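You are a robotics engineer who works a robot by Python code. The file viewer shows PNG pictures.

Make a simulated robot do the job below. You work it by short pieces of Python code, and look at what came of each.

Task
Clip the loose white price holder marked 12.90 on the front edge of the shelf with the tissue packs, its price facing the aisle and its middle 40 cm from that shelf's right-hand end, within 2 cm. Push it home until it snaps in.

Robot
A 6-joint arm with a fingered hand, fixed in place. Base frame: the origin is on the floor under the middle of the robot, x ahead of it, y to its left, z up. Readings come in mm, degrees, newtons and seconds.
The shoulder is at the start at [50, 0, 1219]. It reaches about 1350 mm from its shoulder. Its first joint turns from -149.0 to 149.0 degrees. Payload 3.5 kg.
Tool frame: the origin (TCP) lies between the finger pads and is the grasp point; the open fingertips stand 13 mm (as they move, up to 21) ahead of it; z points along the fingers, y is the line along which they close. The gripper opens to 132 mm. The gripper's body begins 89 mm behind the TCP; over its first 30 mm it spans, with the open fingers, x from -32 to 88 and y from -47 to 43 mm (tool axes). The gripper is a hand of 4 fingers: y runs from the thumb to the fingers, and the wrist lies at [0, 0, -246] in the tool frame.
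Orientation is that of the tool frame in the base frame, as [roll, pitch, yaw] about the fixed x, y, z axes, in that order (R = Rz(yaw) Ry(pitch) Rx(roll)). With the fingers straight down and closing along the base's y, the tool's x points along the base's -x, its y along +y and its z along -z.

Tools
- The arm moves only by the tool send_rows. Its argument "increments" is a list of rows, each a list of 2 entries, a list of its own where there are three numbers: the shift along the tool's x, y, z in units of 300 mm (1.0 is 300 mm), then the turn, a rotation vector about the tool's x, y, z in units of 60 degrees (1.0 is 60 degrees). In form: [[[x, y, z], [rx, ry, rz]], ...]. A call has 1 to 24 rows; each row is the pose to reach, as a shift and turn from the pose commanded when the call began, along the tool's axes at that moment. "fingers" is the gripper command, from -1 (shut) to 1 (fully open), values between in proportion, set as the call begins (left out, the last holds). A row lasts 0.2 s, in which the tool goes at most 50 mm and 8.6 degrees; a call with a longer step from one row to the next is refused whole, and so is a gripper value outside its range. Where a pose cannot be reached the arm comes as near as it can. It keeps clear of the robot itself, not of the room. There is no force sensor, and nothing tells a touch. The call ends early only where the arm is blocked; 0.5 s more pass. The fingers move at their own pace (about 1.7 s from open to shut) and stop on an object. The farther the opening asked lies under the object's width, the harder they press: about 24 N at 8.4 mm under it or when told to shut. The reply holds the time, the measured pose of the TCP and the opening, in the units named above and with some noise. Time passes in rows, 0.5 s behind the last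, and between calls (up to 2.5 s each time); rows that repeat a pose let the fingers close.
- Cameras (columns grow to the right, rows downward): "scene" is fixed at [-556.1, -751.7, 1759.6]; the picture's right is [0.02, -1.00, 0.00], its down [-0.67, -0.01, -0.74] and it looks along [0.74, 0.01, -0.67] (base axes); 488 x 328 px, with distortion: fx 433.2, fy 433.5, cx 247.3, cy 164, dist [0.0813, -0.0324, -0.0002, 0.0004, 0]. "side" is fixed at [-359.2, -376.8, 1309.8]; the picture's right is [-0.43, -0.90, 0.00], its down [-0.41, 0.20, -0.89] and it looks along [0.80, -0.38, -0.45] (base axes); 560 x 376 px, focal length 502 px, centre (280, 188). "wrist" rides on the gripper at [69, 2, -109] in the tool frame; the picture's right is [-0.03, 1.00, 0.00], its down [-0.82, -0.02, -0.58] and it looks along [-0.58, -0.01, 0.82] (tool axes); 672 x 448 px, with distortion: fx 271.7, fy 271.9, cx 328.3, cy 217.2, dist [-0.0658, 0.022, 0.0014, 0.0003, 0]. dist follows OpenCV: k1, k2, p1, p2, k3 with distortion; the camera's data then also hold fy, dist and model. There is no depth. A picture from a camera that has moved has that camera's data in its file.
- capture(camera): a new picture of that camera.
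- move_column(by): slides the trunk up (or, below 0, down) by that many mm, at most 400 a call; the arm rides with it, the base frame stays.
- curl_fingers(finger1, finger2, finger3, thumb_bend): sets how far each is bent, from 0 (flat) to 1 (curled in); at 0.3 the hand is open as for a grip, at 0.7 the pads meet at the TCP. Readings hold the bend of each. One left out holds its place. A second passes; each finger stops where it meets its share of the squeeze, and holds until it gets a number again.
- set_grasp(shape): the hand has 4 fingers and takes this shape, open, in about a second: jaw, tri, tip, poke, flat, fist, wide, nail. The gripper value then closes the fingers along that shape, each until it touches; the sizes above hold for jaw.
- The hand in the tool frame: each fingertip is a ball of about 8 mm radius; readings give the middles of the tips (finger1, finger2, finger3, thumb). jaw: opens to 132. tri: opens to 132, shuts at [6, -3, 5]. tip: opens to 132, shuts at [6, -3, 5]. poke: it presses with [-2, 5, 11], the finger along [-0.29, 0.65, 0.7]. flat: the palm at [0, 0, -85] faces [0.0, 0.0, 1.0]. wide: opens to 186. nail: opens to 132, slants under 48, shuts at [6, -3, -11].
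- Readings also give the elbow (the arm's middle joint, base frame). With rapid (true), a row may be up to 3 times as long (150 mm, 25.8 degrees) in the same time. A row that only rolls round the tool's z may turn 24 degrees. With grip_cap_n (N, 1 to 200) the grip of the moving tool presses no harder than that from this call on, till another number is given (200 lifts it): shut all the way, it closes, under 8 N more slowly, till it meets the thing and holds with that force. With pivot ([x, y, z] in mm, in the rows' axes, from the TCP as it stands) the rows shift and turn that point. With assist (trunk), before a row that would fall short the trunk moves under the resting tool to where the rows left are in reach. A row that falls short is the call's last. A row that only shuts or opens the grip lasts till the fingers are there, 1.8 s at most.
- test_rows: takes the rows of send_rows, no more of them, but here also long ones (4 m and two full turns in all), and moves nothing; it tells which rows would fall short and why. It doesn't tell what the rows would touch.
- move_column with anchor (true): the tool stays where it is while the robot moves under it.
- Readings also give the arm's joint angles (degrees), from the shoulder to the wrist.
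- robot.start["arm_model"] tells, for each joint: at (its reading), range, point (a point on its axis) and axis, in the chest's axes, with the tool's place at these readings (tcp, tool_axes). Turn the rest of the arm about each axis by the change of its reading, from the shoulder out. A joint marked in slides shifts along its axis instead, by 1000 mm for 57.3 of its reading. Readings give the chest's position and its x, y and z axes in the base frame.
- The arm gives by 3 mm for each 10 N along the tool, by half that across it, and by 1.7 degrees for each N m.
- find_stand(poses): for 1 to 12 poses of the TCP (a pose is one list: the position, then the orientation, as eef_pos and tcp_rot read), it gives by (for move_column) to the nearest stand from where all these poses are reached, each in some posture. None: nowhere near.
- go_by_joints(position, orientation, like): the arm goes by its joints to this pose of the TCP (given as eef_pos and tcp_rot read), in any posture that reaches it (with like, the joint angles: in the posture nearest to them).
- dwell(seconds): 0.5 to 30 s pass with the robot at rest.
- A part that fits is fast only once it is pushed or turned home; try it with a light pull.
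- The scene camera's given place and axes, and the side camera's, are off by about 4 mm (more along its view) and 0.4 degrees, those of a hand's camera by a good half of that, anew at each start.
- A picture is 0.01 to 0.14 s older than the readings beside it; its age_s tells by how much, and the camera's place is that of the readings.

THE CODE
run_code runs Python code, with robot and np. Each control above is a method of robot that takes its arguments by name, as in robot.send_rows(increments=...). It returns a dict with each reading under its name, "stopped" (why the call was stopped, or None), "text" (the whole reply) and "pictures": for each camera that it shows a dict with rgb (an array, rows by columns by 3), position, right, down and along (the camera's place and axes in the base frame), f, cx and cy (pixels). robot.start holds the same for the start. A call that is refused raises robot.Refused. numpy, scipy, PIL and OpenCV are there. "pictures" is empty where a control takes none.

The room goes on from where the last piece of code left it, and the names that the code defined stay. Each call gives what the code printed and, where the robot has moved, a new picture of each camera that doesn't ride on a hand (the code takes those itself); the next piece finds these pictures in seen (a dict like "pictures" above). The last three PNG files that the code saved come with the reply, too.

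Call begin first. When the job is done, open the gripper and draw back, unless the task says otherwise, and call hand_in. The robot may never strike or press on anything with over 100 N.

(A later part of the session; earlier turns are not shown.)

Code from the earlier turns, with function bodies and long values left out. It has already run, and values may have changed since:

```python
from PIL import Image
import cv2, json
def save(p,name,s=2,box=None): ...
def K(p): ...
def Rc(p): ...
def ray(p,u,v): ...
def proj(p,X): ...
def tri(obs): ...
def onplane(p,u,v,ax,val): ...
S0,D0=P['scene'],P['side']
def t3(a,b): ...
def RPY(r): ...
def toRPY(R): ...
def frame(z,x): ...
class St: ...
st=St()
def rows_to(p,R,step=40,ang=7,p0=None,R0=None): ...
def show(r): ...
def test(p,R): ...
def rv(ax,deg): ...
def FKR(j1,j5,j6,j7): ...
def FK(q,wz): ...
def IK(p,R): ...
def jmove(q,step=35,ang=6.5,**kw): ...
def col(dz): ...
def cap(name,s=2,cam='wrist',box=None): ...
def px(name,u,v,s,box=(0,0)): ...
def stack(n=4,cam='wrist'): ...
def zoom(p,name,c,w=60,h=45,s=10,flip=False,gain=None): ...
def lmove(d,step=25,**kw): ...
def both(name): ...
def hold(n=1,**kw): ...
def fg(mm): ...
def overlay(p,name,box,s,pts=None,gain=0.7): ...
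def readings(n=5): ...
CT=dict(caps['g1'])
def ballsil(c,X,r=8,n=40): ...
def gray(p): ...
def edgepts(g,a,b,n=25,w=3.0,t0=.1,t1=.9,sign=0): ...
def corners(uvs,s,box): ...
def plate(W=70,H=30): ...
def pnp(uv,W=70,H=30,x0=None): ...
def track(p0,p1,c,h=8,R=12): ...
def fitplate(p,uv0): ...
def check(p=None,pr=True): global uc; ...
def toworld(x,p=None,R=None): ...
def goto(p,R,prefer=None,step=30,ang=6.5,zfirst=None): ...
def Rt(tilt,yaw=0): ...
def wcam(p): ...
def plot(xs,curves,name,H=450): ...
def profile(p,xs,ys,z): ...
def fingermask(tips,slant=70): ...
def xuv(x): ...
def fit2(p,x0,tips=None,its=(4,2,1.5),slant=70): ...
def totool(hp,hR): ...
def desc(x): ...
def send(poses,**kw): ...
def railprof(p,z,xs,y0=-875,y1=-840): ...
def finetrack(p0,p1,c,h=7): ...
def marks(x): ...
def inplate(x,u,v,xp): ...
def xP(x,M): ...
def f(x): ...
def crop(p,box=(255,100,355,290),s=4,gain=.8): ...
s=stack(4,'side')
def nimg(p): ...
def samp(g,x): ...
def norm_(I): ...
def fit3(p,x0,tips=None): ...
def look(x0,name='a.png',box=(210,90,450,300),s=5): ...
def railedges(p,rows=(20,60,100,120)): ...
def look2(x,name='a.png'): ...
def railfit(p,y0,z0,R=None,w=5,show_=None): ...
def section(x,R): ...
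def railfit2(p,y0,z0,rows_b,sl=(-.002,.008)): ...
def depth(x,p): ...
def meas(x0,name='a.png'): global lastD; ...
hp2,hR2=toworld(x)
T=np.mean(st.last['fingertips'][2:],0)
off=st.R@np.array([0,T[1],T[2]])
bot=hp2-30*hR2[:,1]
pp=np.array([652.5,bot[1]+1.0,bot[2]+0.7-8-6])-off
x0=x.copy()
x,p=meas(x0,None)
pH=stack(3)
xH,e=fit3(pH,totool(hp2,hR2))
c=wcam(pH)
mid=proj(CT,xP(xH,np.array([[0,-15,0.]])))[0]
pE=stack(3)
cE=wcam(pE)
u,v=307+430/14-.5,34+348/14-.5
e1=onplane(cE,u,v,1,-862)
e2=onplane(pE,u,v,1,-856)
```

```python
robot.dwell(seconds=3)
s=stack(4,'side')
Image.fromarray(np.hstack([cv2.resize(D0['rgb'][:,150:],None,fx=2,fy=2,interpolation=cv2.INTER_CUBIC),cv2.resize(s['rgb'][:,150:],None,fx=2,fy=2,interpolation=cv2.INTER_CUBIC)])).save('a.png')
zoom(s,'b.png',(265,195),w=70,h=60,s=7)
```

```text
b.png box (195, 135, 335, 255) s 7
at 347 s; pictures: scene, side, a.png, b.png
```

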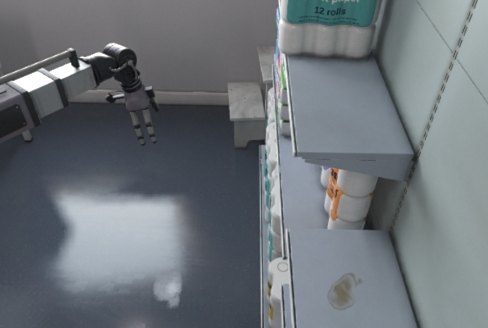

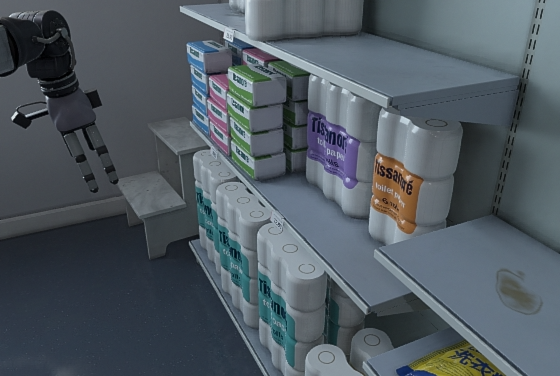

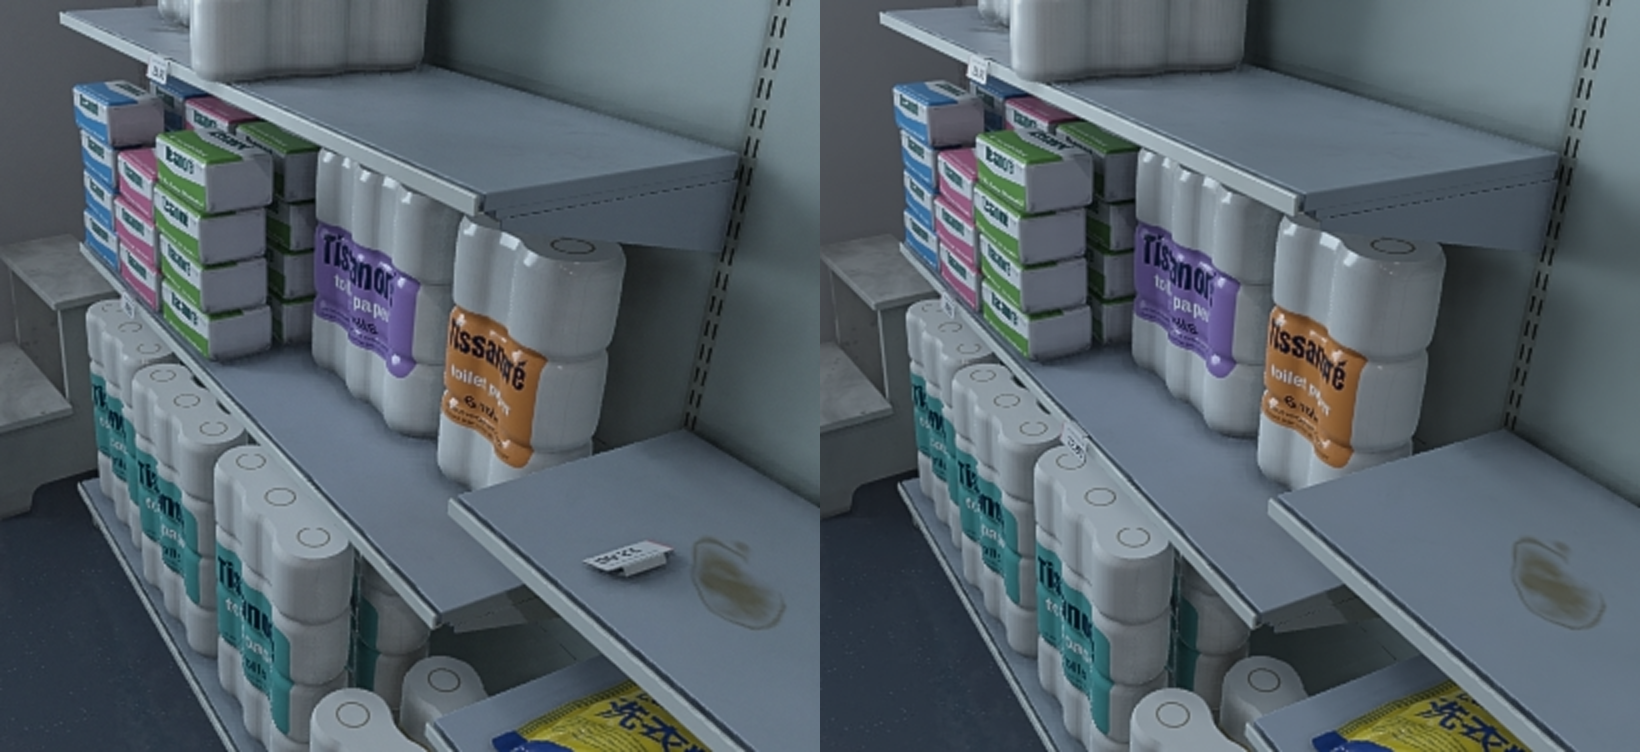

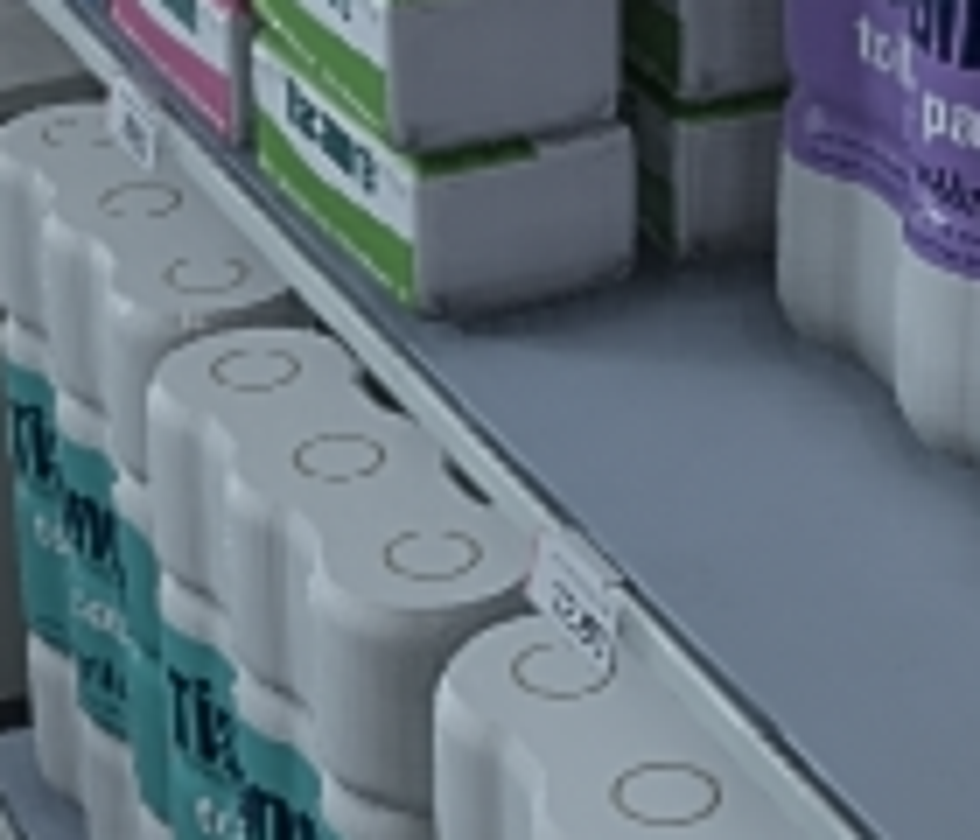

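Request:
hand_in()

```text
Handed in.
```

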